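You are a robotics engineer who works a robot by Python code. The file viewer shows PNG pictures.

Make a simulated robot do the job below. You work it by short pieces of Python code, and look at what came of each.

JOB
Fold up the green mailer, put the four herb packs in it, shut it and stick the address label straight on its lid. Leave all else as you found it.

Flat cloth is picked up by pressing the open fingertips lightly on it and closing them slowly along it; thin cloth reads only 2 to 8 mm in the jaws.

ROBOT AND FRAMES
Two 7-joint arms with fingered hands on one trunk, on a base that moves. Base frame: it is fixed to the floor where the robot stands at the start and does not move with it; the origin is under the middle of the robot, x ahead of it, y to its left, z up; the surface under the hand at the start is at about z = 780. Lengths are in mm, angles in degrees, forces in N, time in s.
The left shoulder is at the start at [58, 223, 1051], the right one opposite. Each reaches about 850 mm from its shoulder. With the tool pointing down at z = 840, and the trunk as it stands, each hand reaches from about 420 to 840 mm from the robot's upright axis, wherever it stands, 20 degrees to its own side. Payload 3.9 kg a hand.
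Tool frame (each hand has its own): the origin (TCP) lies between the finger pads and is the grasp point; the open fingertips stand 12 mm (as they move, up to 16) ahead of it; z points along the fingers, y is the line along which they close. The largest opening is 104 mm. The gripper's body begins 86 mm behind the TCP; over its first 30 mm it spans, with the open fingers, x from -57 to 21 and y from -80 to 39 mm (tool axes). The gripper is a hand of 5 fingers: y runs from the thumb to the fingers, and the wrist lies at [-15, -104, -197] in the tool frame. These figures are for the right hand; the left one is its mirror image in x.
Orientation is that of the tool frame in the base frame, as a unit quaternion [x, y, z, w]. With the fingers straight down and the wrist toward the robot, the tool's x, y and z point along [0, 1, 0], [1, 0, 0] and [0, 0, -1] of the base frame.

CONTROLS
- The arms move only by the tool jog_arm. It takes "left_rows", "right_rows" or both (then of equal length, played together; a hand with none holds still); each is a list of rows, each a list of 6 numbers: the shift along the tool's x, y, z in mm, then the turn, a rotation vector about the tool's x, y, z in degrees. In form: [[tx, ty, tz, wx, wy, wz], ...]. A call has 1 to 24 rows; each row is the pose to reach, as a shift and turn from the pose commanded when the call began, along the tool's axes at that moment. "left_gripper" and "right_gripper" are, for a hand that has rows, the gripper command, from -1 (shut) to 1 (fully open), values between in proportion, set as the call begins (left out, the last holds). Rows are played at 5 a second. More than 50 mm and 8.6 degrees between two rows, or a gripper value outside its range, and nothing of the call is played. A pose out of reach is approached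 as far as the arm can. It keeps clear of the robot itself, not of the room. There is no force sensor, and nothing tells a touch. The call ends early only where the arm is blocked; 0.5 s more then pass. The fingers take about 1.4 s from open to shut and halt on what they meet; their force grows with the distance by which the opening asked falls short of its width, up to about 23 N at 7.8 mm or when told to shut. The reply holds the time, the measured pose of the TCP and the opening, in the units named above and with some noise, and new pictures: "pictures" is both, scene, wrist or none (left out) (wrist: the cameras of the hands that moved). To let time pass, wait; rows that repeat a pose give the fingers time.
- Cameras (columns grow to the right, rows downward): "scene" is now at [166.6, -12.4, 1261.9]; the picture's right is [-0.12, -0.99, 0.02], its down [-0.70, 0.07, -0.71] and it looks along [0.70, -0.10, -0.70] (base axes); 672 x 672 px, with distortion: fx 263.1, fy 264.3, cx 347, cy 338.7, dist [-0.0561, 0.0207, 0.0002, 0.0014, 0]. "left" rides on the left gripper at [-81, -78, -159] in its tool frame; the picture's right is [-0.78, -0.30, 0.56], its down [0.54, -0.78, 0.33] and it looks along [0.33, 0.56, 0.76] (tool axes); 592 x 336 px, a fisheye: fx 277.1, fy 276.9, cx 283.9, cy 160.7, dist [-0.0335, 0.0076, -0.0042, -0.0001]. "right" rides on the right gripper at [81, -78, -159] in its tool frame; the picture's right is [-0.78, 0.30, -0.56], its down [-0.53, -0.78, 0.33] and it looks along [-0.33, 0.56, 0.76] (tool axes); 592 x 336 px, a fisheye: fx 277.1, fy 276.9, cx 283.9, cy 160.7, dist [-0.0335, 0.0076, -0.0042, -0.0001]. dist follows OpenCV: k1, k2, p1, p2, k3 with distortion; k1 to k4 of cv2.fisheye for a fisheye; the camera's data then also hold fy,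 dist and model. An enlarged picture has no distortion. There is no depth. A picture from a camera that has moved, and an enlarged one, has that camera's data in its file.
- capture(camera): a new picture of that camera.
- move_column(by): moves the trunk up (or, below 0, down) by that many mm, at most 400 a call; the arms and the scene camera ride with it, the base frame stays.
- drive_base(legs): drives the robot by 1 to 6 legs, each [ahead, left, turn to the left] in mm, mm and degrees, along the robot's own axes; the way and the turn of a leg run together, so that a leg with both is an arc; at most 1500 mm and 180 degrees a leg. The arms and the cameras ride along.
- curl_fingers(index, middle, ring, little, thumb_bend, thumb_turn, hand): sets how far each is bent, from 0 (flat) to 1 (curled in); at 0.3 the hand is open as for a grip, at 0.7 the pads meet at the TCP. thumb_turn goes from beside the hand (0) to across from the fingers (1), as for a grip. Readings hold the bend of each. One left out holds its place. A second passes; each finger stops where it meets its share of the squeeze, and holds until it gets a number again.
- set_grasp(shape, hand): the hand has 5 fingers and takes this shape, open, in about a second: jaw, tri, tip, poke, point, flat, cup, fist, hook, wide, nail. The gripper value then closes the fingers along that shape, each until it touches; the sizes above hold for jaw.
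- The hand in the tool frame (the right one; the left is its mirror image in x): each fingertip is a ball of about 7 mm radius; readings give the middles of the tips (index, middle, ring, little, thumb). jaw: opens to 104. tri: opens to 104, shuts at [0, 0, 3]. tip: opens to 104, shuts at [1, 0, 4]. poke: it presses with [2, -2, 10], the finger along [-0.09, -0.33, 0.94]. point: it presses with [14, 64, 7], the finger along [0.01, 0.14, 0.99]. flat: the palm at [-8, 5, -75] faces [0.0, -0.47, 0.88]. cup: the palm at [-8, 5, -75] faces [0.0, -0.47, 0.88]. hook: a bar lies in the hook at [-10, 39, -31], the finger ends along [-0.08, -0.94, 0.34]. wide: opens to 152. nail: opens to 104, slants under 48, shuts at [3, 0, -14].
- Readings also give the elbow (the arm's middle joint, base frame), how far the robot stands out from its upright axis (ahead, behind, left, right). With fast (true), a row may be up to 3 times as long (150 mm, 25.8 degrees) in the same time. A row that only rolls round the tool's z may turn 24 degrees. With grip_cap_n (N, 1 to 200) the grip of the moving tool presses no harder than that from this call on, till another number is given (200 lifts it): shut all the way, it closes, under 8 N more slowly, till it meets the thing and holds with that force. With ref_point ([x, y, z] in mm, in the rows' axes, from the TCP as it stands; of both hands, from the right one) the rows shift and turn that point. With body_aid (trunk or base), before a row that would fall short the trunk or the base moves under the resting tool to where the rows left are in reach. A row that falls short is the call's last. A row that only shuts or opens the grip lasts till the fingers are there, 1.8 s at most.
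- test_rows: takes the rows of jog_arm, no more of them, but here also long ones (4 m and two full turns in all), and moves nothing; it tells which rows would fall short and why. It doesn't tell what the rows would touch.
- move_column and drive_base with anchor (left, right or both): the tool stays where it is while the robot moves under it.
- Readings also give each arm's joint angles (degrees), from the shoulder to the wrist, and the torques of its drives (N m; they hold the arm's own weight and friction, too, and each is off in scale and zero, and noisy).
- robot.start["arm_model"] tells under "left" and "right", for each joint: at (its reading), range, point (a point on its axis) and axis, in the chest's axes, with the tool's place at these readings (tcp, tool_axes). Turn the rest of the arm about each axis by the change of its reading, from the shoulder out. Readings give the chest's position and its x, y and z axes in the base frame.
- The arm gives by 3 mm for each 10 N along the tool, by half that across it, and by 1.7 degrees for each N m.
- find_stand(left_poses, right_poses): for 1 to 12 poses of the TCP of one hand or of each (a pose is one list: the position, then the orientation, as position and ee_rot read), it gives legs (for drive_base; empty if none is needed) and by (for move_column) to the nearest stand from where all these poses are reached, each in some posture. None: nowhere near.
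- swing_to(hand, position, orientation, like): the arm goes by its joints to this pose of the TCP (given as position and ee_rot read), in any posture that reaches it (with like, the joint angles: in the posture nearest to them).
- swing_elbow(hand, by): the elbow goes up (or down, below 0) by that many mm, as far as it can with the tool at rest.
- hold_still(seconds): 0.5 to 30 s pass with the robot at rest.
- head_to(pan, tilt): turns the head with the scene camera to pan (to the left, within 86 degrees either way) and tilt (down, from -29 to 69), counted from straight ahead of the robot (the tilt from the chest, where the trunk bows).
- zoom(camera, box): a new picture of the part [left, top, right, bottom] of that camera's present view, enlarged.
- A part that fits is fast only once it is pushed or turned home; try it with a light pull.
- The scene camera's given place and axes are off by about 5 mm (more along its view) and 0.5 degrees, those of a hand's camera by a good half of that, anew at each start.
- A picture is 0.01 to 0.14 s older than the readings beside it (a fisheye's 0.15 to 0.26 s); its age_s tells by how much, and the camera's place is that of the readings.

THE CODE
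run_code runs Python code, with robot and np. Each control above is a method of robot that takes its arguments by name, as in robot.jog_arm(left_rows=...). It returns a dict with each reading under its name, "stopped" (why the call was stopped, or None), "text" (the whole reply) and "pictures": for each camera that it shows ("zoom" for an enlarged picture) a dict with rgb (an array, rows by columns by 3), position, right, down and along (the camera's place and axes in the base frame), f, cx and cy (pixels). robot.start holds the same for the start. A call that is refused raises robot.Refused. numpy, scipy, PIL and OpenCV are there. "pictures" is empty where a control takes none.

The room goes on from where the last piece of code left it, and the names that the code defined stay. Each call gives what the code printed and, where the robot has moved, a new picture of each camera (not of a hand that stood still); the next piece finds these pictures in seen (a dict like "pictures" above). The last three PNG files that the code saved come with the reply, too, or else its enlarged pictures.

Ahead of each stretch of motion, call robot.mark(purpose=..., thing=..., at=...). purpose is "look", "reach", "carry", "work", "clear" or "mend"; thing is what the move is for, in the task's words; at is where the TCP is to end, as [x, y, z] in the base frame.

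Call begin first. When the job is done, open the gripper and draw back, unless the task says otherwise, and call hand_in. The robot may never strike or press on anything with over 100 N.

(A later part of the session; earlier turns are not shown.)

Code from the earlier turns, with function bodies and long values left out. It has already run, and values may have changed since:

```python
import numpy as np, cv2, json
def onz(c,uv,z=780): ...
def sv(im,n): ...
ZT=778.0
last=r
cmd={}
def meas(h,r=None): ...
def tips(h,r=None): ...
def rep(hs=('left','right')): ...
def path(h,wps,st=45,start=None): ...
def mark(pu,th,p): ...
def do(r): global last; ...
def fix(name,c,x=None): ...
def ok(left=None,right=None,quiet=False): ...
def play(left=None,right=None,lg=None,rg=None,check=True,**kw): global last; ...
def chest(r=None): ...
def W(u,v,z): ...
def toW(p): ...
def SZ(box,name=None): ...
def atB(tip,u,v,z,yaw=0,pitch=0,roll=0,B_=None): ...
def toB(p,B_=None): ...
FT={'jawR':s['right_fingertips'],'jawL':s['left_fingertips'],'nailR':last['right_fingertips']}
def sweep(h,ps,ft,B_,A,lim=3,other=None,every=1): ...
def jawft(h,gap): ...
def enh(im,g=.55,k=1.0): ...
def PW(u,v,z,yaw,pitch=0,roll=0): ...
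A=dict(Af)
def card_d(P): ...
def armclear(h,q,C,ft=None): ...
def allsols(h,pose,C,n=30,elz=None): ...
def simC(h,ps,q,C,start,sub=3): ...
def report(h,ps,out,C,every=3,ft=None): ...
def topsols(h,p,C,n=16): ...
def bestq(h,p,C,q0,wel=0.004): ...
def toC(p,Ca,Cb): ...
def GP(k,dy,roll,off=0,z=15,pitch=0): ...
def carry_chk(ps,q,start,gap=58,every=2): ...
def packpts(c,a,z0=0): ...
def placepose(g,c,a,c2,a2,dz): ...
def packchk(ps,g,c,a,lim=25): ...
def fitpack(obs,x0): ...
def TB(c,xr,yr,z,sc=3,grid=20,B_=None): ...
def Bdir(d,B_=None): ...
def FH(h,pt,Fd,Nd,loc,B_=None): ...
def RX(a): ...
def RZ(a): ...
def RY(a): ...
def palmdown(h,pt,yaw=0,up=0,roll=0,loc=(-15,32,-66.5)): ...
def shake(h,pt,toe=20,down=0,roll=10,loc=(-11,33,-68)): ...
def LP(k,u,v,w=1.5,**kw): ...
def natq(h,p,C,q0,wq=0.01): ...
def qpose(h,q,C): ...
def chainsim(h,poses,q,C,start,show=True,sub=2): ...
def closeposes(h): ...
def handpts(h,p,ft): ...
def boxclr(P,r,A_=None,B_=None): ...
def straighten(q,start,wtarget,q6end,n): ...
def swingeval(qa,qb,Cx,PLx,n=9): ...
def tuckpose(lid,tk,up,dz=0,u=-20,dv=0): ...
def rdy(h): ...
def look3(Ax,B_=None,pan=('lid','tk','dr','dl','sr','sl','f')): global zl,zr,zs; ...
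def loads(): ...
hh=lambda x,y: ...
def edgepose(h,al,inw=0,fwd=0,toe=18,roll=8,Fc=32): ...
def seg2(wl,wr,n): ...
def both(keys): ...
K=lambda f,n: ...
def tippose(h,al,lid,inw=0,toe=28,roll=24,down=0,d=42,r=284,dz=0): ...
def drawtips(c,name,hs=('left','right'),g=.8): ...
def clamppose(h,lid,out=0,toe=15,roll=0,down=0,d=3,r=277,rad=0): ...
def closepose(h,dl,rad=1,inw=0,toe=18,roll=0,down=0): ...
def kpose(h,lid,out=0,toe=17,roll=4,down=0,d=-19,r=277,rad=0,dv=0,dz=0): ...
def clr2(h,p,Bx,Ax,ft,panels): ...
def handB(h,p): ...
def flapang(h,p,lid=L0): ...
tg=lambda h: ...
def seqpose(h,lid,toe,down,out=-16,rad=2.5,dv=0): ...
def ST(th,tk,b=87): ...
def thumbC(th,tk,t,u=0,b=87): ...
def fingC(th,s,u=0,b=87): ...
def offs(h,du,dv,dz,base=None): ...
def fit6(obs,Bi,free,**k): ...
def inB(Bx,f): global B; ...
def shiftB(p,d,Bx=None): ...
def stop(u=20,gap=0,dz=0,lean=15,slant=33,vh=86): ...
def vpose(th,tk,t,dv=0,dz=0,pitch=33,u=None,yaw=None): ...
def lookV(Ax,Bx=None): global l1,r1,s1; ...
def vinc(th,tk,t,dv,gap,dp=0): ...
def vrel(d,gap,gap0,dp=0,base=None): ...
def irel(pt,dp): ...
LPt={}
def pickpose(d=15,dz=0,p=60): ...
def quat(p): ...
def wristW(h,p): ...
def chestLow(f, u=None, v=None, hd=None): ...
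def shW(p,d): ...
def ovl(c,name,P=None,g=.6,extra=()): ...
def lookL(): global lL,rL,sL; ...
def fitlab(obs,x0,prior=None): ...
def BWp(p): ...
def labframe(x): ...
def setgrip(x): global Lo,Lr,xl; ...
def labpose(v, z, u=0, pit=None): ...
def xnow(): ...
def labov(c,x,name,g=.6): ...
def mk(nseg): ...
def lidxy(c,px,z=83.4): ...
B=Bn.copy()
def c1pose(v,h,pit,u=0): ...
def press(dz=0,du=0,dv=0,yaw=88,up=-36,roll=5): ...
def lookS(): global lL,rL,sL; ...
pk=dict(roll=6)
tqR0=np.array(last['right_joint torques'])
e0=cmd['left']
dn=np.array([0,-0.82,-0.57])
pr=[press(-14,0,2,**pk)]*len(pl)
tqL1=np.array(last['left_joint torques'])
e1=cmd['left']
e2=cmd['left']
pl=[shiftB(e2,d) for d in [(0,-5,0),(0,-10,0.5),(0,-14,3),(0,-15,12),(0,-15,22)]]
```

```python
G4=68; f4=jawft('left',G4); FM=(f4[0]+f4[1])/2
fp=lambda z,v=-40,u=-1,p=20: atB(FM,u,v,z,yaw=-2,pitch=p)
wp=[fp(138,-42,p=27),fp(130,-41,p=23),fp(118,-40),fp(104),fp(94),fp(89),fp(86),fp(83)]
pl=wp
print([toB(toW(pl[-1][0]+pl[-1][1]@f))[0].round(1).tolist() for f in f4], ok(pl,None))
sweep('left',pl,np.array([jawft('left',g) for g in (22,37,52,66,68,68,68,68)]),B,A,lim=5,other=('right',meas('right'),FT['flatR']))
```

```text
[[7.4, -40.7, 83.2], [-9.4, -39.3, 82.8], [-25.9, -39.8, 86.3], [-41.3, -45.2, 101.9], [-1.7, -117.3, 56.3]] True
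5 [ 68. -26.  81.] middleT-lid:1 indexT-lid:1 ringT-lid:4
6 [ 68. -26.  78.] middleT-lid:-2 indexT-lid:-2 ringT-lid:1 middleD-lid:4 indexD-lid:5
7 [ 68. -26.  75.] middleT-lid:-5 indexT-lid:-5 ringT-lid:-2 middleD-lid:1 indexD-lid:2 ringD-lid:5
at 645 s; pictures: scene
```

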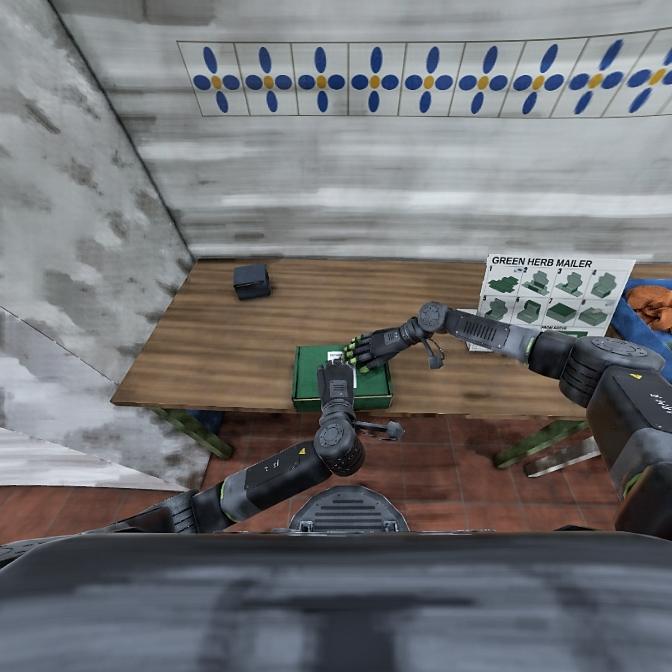

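```python
fp=lambda z,v=-40,u=2,p=20: atB(FM,u,v,z,yaw=-2,pitch=p)
pl=[fp(144,-34,p=28),fp(134,-38,p=24),fp(119,-40),fp(104),fp(94),fp(89),fp(86),fp(83),fp(82.5)]
tqL2=np.array(last['left_joint torques'])
mark('work','address label',pl[-1][0])
play(pl,None,lg=G4/52-1)
rep(); print([toB(t)[0].round(1).tolist() for t in tips('left')]); print(np.round(np.array(last['left_joint torques'])-tqL2,2))
lookS()
```

```text
t 646.7 stopped None
left tcp [ 69.9 -26.9  77.7] ypr [ 1.6 20.8 -0.3] err [-1.5 -0.8  3.1] gap 66.8 bend [0.44, 0.44, 0.44, 0.44, 0.45, 0.99]
   tips [[74.5, 13.5, 88.5], [58.3, 12.3, 89.6], [41.8, 10.7, 91.9], [26.6, 8.3, 103.7], [71.1, -64.2, 60.2]]
   q [9.0, 16.1, -61.5, 112.9, -35.9, -76.3, 65.7] elb [-207.2 -335.5  179.5] tq [6.34, -2.56, 1.85, 4.15, -0.03, 0.4, 0.05]
right tcp [167.9  83.4  59.2] ypr [94.7  4.2 -5.1] err [-3.   0.5  6.8] gap 0.1 bend [0.0, 0.0, 0.0, 0.0, 0.7, 0.0]
   tips [[75.2, 60.4, 88.9], [63.9, 83.5, 87.9], [69.3, 105.4, 93.3], [92.3, 127.3, 105.0], [118.8, 33.9, 106.2]]
   q [62.3, 33.6, -89.8, 73.8, 111.7, -44.4, -74.5] elb [ 472.4 -118.   361.8] tq [10.28, 2.4, 1.18, -0.84, -0.98, -0.54, -0.03]
[[8.6, -40.9, 88.5], [-7.6, -41.1, 89.6], [-24.2, -41.6, 91.9], [-39.5, -43.0, 103.7], [0.2, -118.3, 60.2]]
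[-2.5  0.9 -1.  -1.9  0.6 -0.1  0.1]
at 647 s; pictures: scene, left, a.png, b.png, c.png
```

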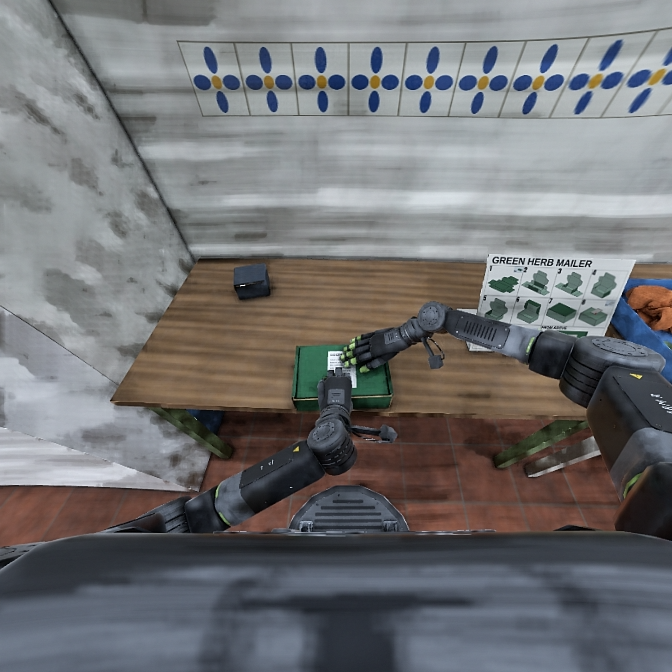

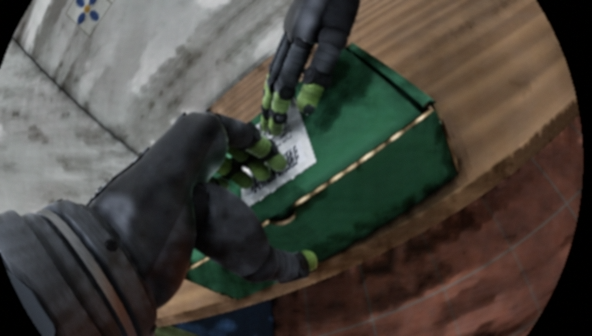

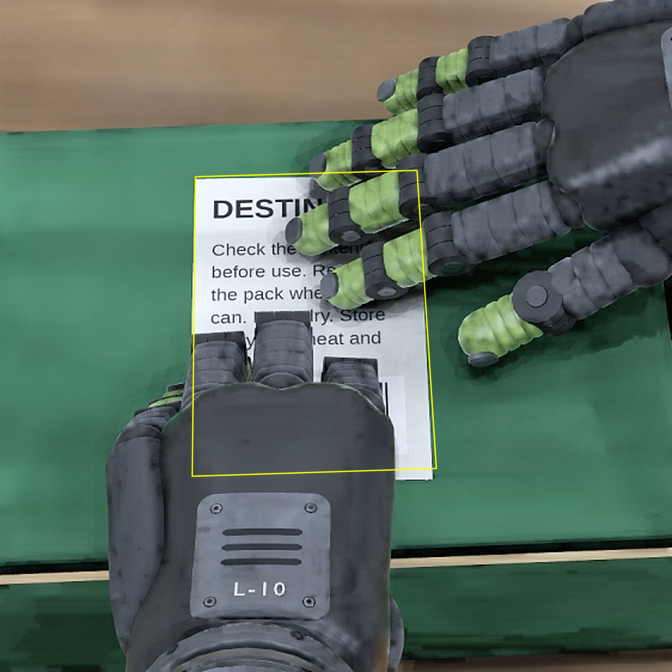

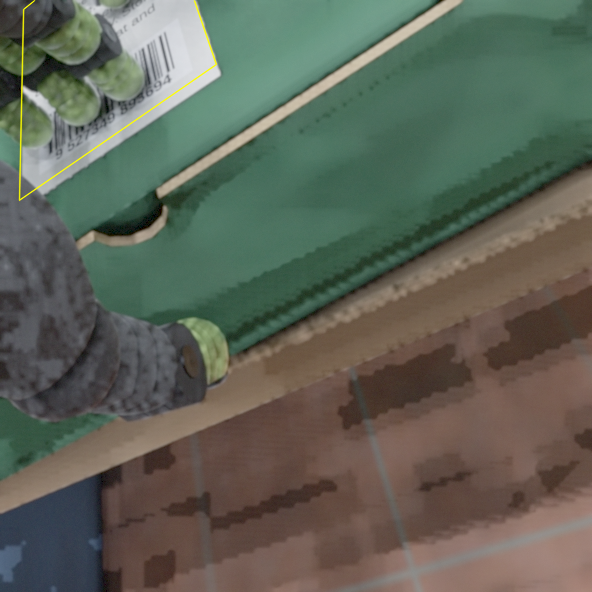

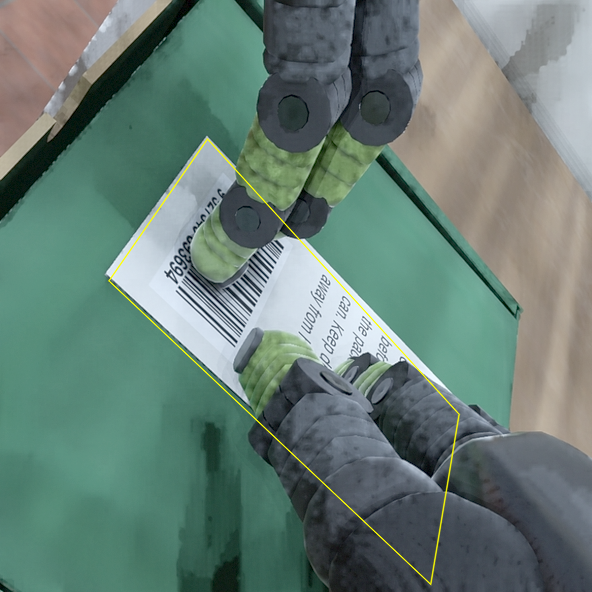

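```python
pl=[fp(80),fp(78.5),fp(78.5),fp(78.5)]; pr=[press(-16,0,2,**pk),press(-18,0,2,**pk),press(-18,0,2,**pk),press(-18,0,2,**pk)]
mark('work','address label',pl[-1][0])
play(pl,pr)
rep(); print(np.round(np.array(last['right_joint torques'])-tqR0,2),np.round(np.array(last['left_joint torques'])-tqL2,2))
print([toB(t)[0].round(1).tolist() for t in tips('left')],[toB(t)[0].round(1).tolist() for t in tips('right')])
TH4=f4[4]
tp=lambda v,z=58,u=-6,p=33: atB(TH4,u,v,z,yaw=-3,pitch=p)
print([toB(toW(tp(-96)[0]+tp(-96)[1]@f))[0].round(1).tolist() for f in f4])
pl=[fp(85),fp(92),tp(-114,62,-2,p=26),tp(-106,60,-4,p=31),tp(-98)]
pr=[press(-8,0,2,**pk),press(4,0,2,**pk),press(22,12,2,**pk),press(48,45,0,yaw=82,**pk),press(70,85,-4,yaw=76,**pk)]
sweep('left',pl[2:],f4,B,A,lim=8)
mark('clear','address label',pr[-1][0])
play(pl,pr)
rep(); 
sL=SZ([285,320,405,440]); labov(sL,None,'a.png',.8)
rL=fix('right',robot.zoom(camera='right',box=[120,0,380,260])['pictures']['zoom']); labov(rL,None,'c.png')
```

```text
t 648.0 stopped None
left tcp [ 71.1 -26.3  76.6] ypr [ 1.8 21.5 -0.3] err [-0.4 -0.2  6. ] gap 67.0 bend [0.44, 0.43, 0.44, 0.44, 0.45, 0.99]
   tips [[75.5, 14.0, 87.9], [58.3, 14.4, 87.6], [42.8, 11.0, 91.3], [27.7, 8.4, 103.1], [72.4, -63.4, 58.6]]
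   q [8.7, 16.1, -61.8, 112.4, -37.2, -75.8, 66.4] elb [-204.6 -335.5  182.3] tq [3.5, -1.05, 0.75, 2.1, 0.8, 0.14, 0.01]
right tcp [168.   82.8  58.4] ypr [94.5  4.8 -5.4] err [-2.9 -0.1 10. ] gap 0.1 bend [0.0, 0.0, 0.0, 0.0, 0.7, 0.0]
   tips [[75.8, 60.7, 90.3], [62.7, 82.8, 88.0], [70.0, 105.0, 93.7], [93.1, 126.8, 105.2], [119.3, 33.3, 105.8]]
   q [61.6, 33.5, -89.2, 73.2, 112.3, -44.4, -75.6] elb [ 471.8 -120.2  357.6] tq [8.5, 2.13, 0.18, -0.55, -1.19, -0.68, -0.03]
[-5.8  0.2 -6.5 -1.2 -1.7 -1.1 -0.1] [-5.4  2.4 -2.1 -3.9  1.4 -0.3  0.1]
[[9.6, -40.5, 87.9], [-7.4, -39.0, 87.6], [-23.1, -41.3, 91.3], [-38.4, -43.0, 103.1], [1.5, -117.5, 58.6]] [[13.0, 6.1, 90.3], [1.4, 29.0, 88.0], [10.0, 50.7, 93.7], [34.5, 71.0, 105.2], [54.6, -24.1, 105.8]]
[[4.1, -27.5, 101.5], [-12.8, -25.8, 101.3], [-29.3, -26.7, 104.5], [-45.0, -35.3, 118.3], [-6.0, -96.0, 58.0]]
2 [ 64. -12.  85.] thumbT-f:4
t 650.2 stopped None
left tcp [ 64.1 -12.7  84.4] ypr [ 0.6 32.8  0.3] err [ 0.5 -0.3 -0.2] gap 66.6 bend [0.44, 0.44, 0.44, 0.44, 0.45, 0.99]
   tips [[69.6, 24.5, 103.3], [53.2, 23.6, 103.7], [36.9, 21.5, 106.6], [21.8, 16.9, 117.9], [64.3, -45.6, 59.5]]
   q [8.0, 19.3, -64.7, 110.3, -50.5, -69.4, 75.1] elb [-221.7 -340.3  181.5] tq [7.51, -2.34, 2.17, 6.4, -0.67, 0.32, -0.05]
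right tcp [254.1  59.3 136.8] ypr [83.3  1.7 -5. ] err [ 0.3 -1.6  0.4] gap 0.1 bend [0.0, 0.0, 0.0, 0.0, 0.7, 0.0]
   tips [[157.6, 56.0, 162.6], [150.7, 80.3, 159.7], [160.7, 101.1, 166.6], [187.1, 118.0, 179.3], [194.0, 21.1, 181.6]]
   q [71.4, 53.2, -93.3, 96.0, 104.7, -41.8, -53.9] elb [ 558.7 -166.5  425.6] tq [12.67, 1.46, 7.03, 0.33, 0.38, 0.64, 0.09]
at 650 s; pictures: scene, right, left, a.png, c.png
```

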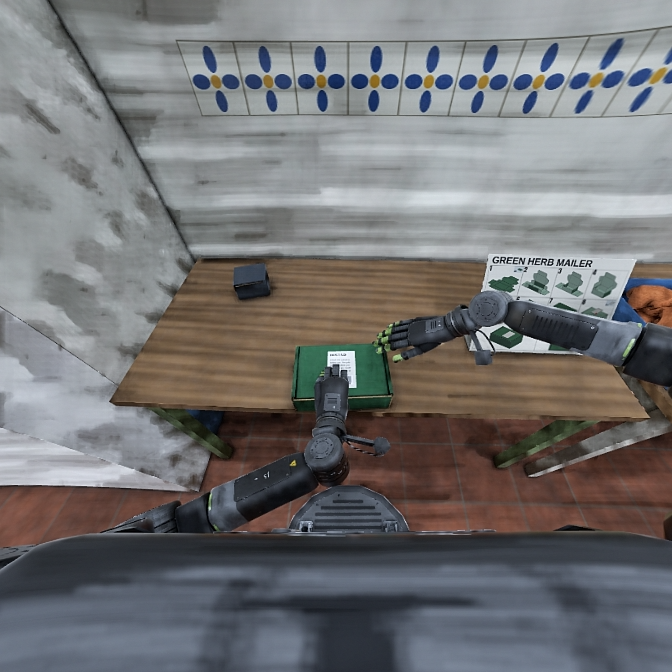

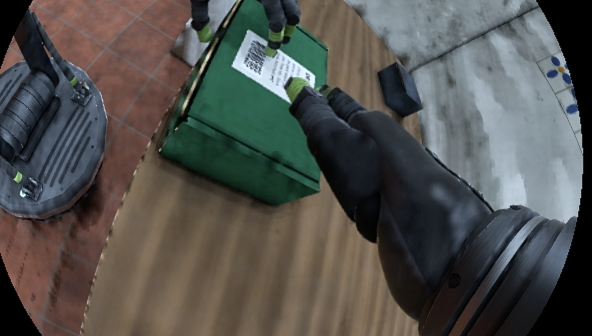

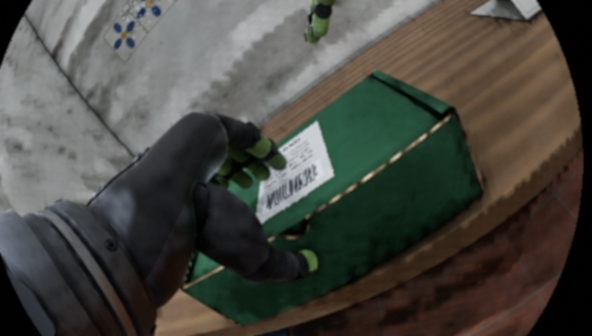

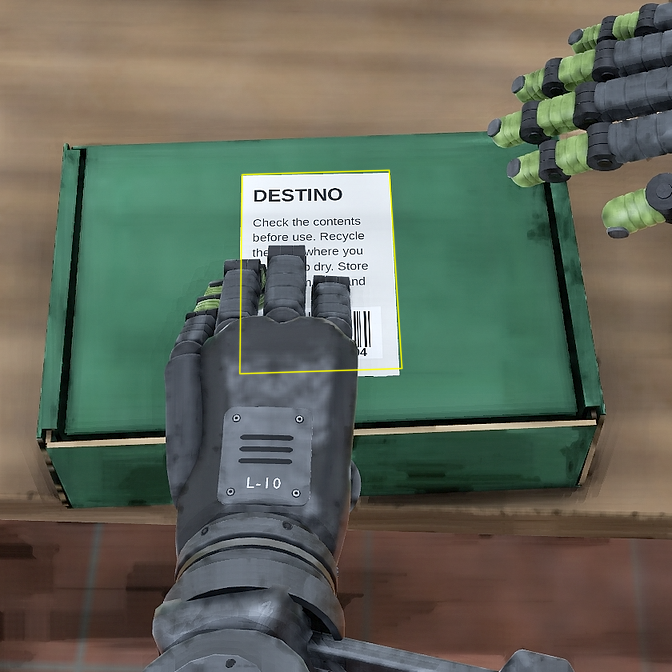

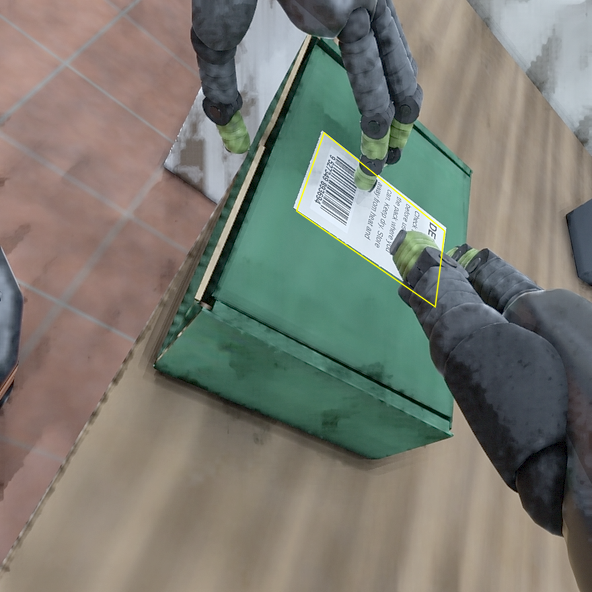

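```python
pl=[tp(v,u=-5) for v in (-91,-82,-70,-58,-49,-44)]
mark('mend','green mailer, dragged to the table edge',pl[-1][0])
play(pl,None)
rep()
Bp=B+[0,50,0]
wl=[tp(-62,62,-6)+(18,),tp(-85,125,-25,p=33)+(35,),PW(-150,20,230,-8,30,0)+(45,)]
pl=path('left',wl)
endR=(W(*(toW(cmd['right'][0])+[70,-40,70])),cmd['right'][1]); pr=path('right',[endR+(25,)])
print(ok(pl,pr)); sweep('left',pl,FT['jawL'],Bp,A,lim=5)
print(armclear('right',chainsim('right',[endR],np.array(last['right_joint angles']),chest(),cmd['right']),chest(),FT['flatR']))
```

```text
t 652.4 stopped None
left tcp [60.7 42.3 84.6] ypr [ 0.6 32.8  0.3] err [-0.4  0.8 -0. ] gap 69.2 bend [0.44, 0.44, 0.44, 0.44, 0.44, 0.99]
   tips [[66.2, 79.5, 103.5], [49.8, 78.7, 103.9], [33.5, 76.6, 106.8], [18.4, 72.0, 118.1], [60.6, 8.4, 59.0]]
   q [13.9, 17.5, -61.6, 103.9, -44.7, -65.3, 74.4] elb [-216.2 -306.3  185.9] tq [10.74, -1.37, 3.58, 5.79, -0.6, 0.41, 0.02]
right tcp [254.1  59.5 136.5] ypr [83.3  1.7 -5. ] err [ 0.3 -1.4  0.1] gap 0.1 bend [0.0, 0.0, 0.0, 0.0, 0.7, 0.0]
   tips [[157.6, 56.2, 162.3], [150.6, 80.5, 159.4], [160.7, 101.3, 166.3], [187.1, 118.1, 179.0], [194.0, 21.3, 181.3]]
   q [71.4, 53.2, -93.3, 96.0, 104.7, -41.8, -53.9] elb [ 558.7 -166.5  425.6] tq [13.18, 1.87, 6.98, 0.18, 0.43, 0.65, 0.08]
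True
   [324.  21. 206.] [76, 68, -90, 106, 111, -50, -58] el [ 610. -232.  461.] mg 38 err 0.0 minq6 42 step 5
(np.float64(300.01874965739364), np.float64(282.31546871704825), 'palm', np.float64(571.868726789926))
at 652 s; pictures: scene, left
```

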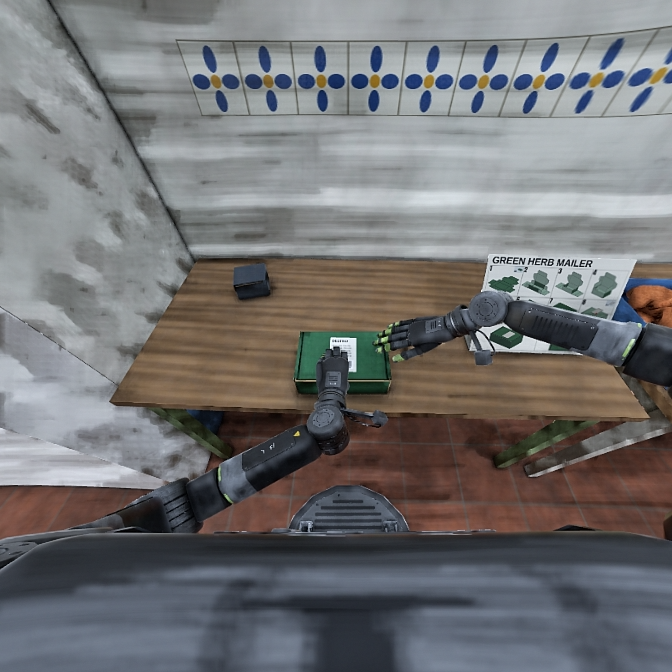

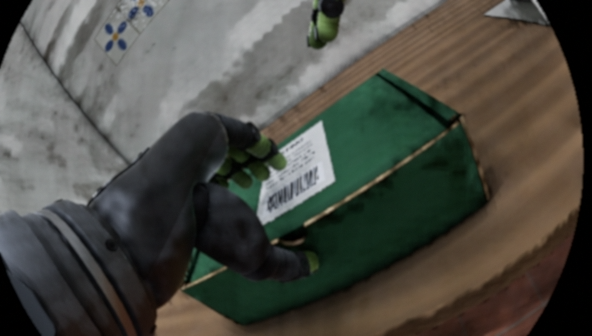

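```python
mark('clear','green mailer',pl[-1][0])
play(pl,pr,lg=1)
rep()
sF=SZ([285,305,405,425]); sv(enh(sF['rgb'],.75),'a.png')
rF=fix('right',robot.zoom(camera='right',box=[150,0,380,230])['pictures']['zoom']); sv(enh(rF['rgb'],.6),'b.png')
lF=fix('left',robot.zoom(camera='left',box=[330,60,560,290])['pictures']['zoom']); sv(enh(lF['rgb'],.6),'c.png')
```

```text
t 655.3 stopped None
left tcp [-149.    19.8  228.1] ypr [-8.1 29.9 -0. ] err [ 1.  -0.2 -1.9] gap 95.0 bend [0.31, 0.3, 0.3, 0.32, 0.35, 0.97]
   tips [[-134.7, 70.2, 254.7], [-152.5, 73.8, 254.7], [-168.5, 76.2, 257.7], [-185.4, 63.9, 271.2], [-156.2, -31.1, 197.0]]
   q [13.2, 67.2, -40.1, 135.6, -3.5, -50.2, 70.3] elb [-430.4 -350.7  365.7] tq [9.3, 10.34, 5.56, 3.6, -0.52, 0.38, -0.06]
right tcp [323.7  20.8 205.9] ypr [83.3  1.6 -5.2] err [-0.2 -0.1 -0.5] gap 0.1 bend [0.0, 0.0, 0.0, 0.0, 0.7, 0.0]
   tips [[227.1, 17.5, 231.5], [220.2, 41.8, 228.7], [230.2, 62.5, 235.7], [256.6, 79.4, 248.4], [263.5, -17.4, 250.5]]
   q [75.3, 68.5, -89.0, 106.4, 110.3, -50.2, -57.6] elb [ 610.1 -230.9  462.1] tq [10.47, 1.97, 7.11, -0.2, 0.49, 0.61, 0.07]
at 657 s; pictures: scene, right, left, a.png, b.png, c.png
```

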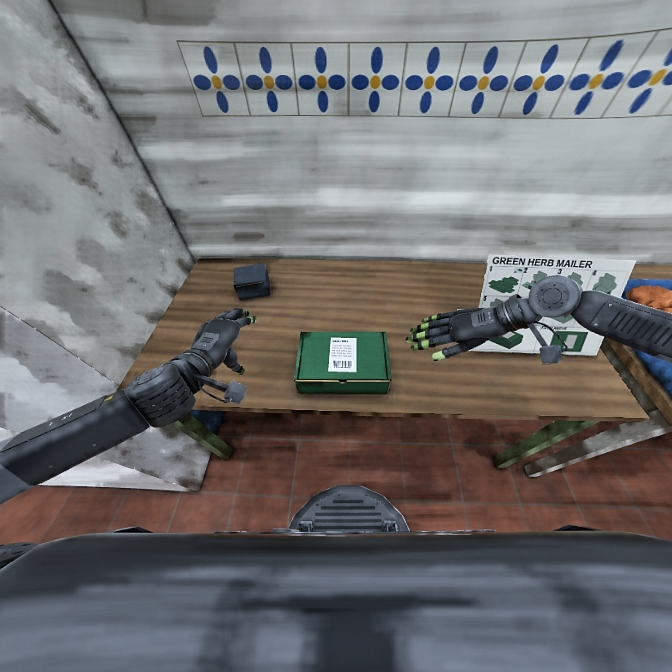

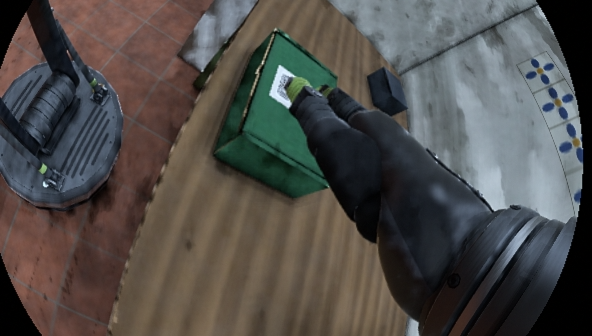

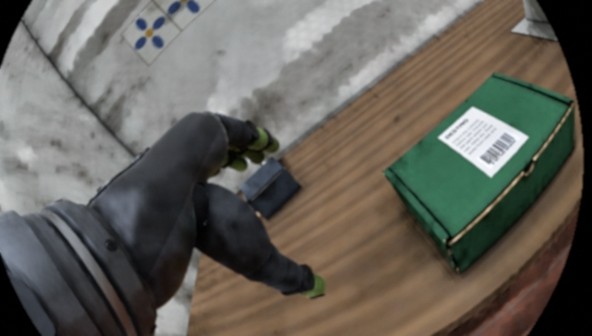

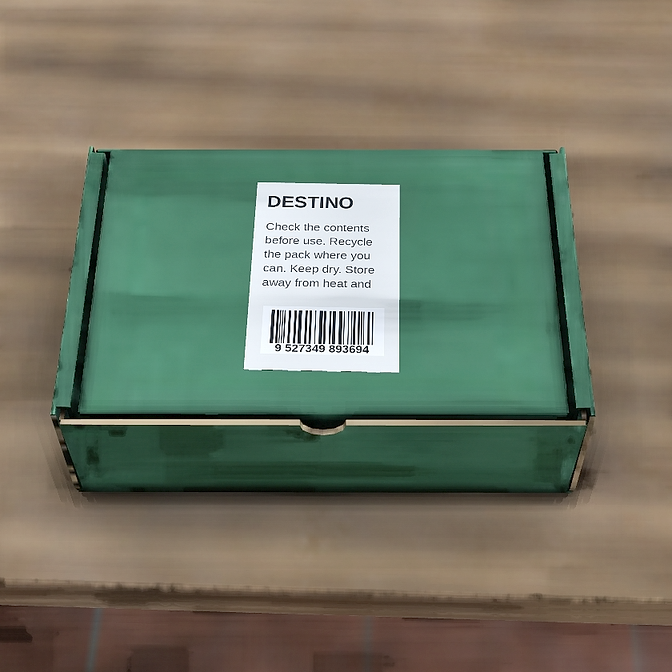

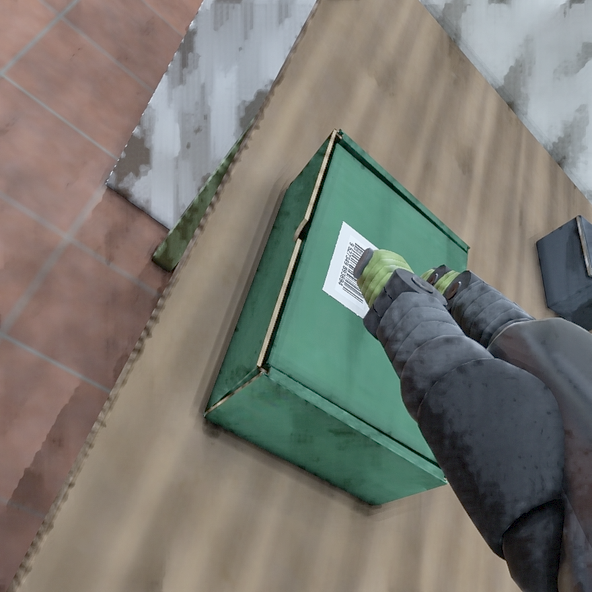

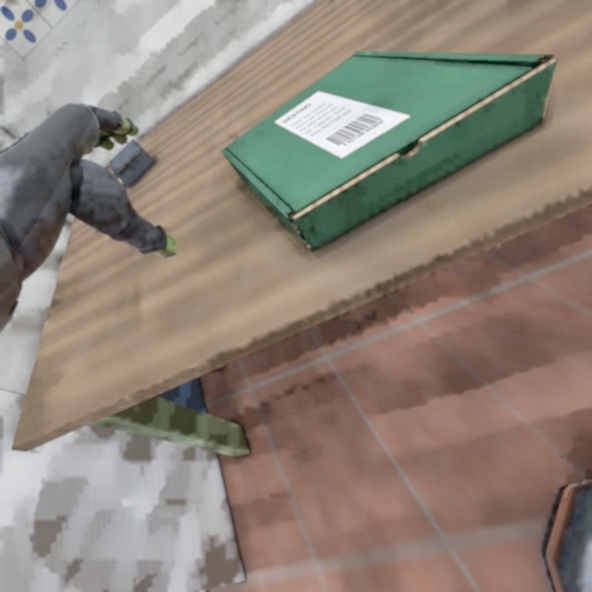

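```python
def P2(px,z=82): return toW(onz(sF,[px],ZT+z)[0])[:2]
lidc=[P2(p,z) for p,z in (((79,412),80.5),((568,415),80.5),((543,152),83.5),((111,151),83.5))]
labc=[P2(p,z) for p,z in (((244,369),81.5),((399,372),81.5),((400,184),83.5),((258,182),83.5))]
def cy(c):
    c=np.array(c); d=(c[2]+c[3]-c[0]-c[1]); e=(c[1]+c[2]-c[0]-c[3]); return c.mean(0).round(1),round(np.degrees(np.arctan2(-d[0],d[1])),1),round(np.degrees(np.arctan2(e[1],e[0])),1),(np.linalg.norm(e)/2).round(1),(np.linalg.norm(d)/2).round(1)
print('lid',cy(lidc)); print('label',cy(labc))
do(robot.hold_still(seconds=4))
sG=SZ([285,305,405,425]); sv(enh(sG['rgb'],.75),'a.png')
dG=SZ([225,255,280,310]); ovl(dG,'b.png',P=[LPt[k] for k in ('topNL','topNR','topFR','topFL')],g=.8)
lG=fix('left',robot.zoom(camera='left',box=[380,70,590,280])['pictures']['zoom']); sv(enh(lG['rgb'],.6),'c.png')
```

```text
lid (array([ 64.3, 100.6]), np.float64(1.6), np.float64(1.4), np.float64(235.2), np.float64(160.1))
label (array([ 64.3, 101.3]), np.float64(0.3), np.float64(0.5), np.float64(76.0), np.float64(115.0))
at 665 s; pictures: scene, a.png, b.png, c.png
```

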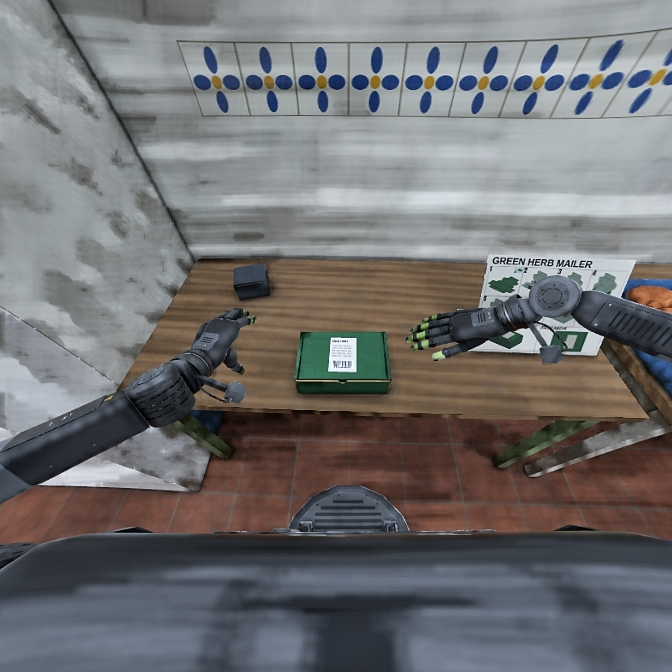

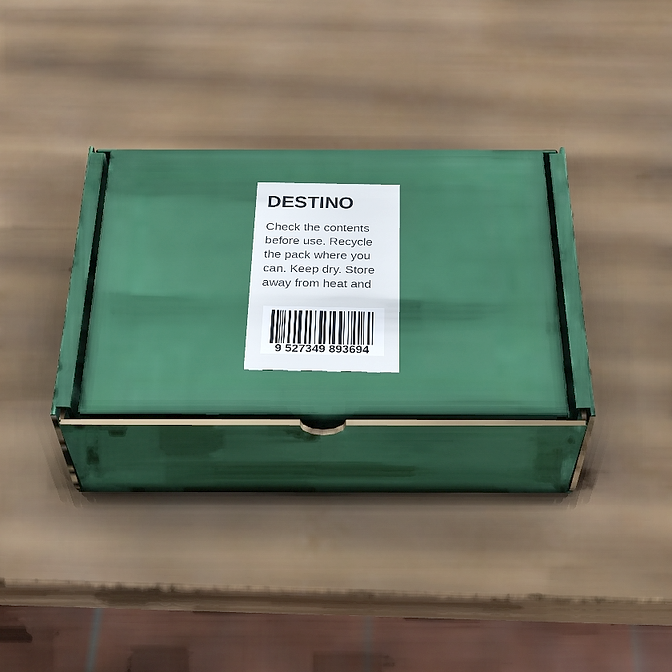

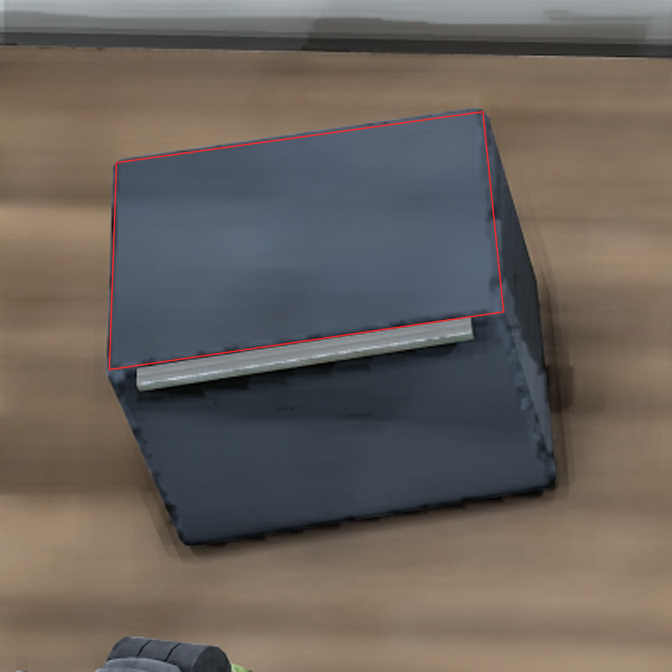

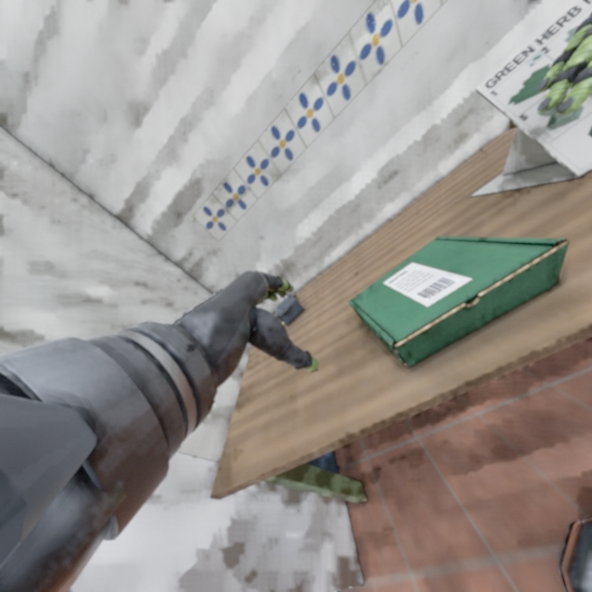

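Request:
hand_in()

```text
Handed in.
```

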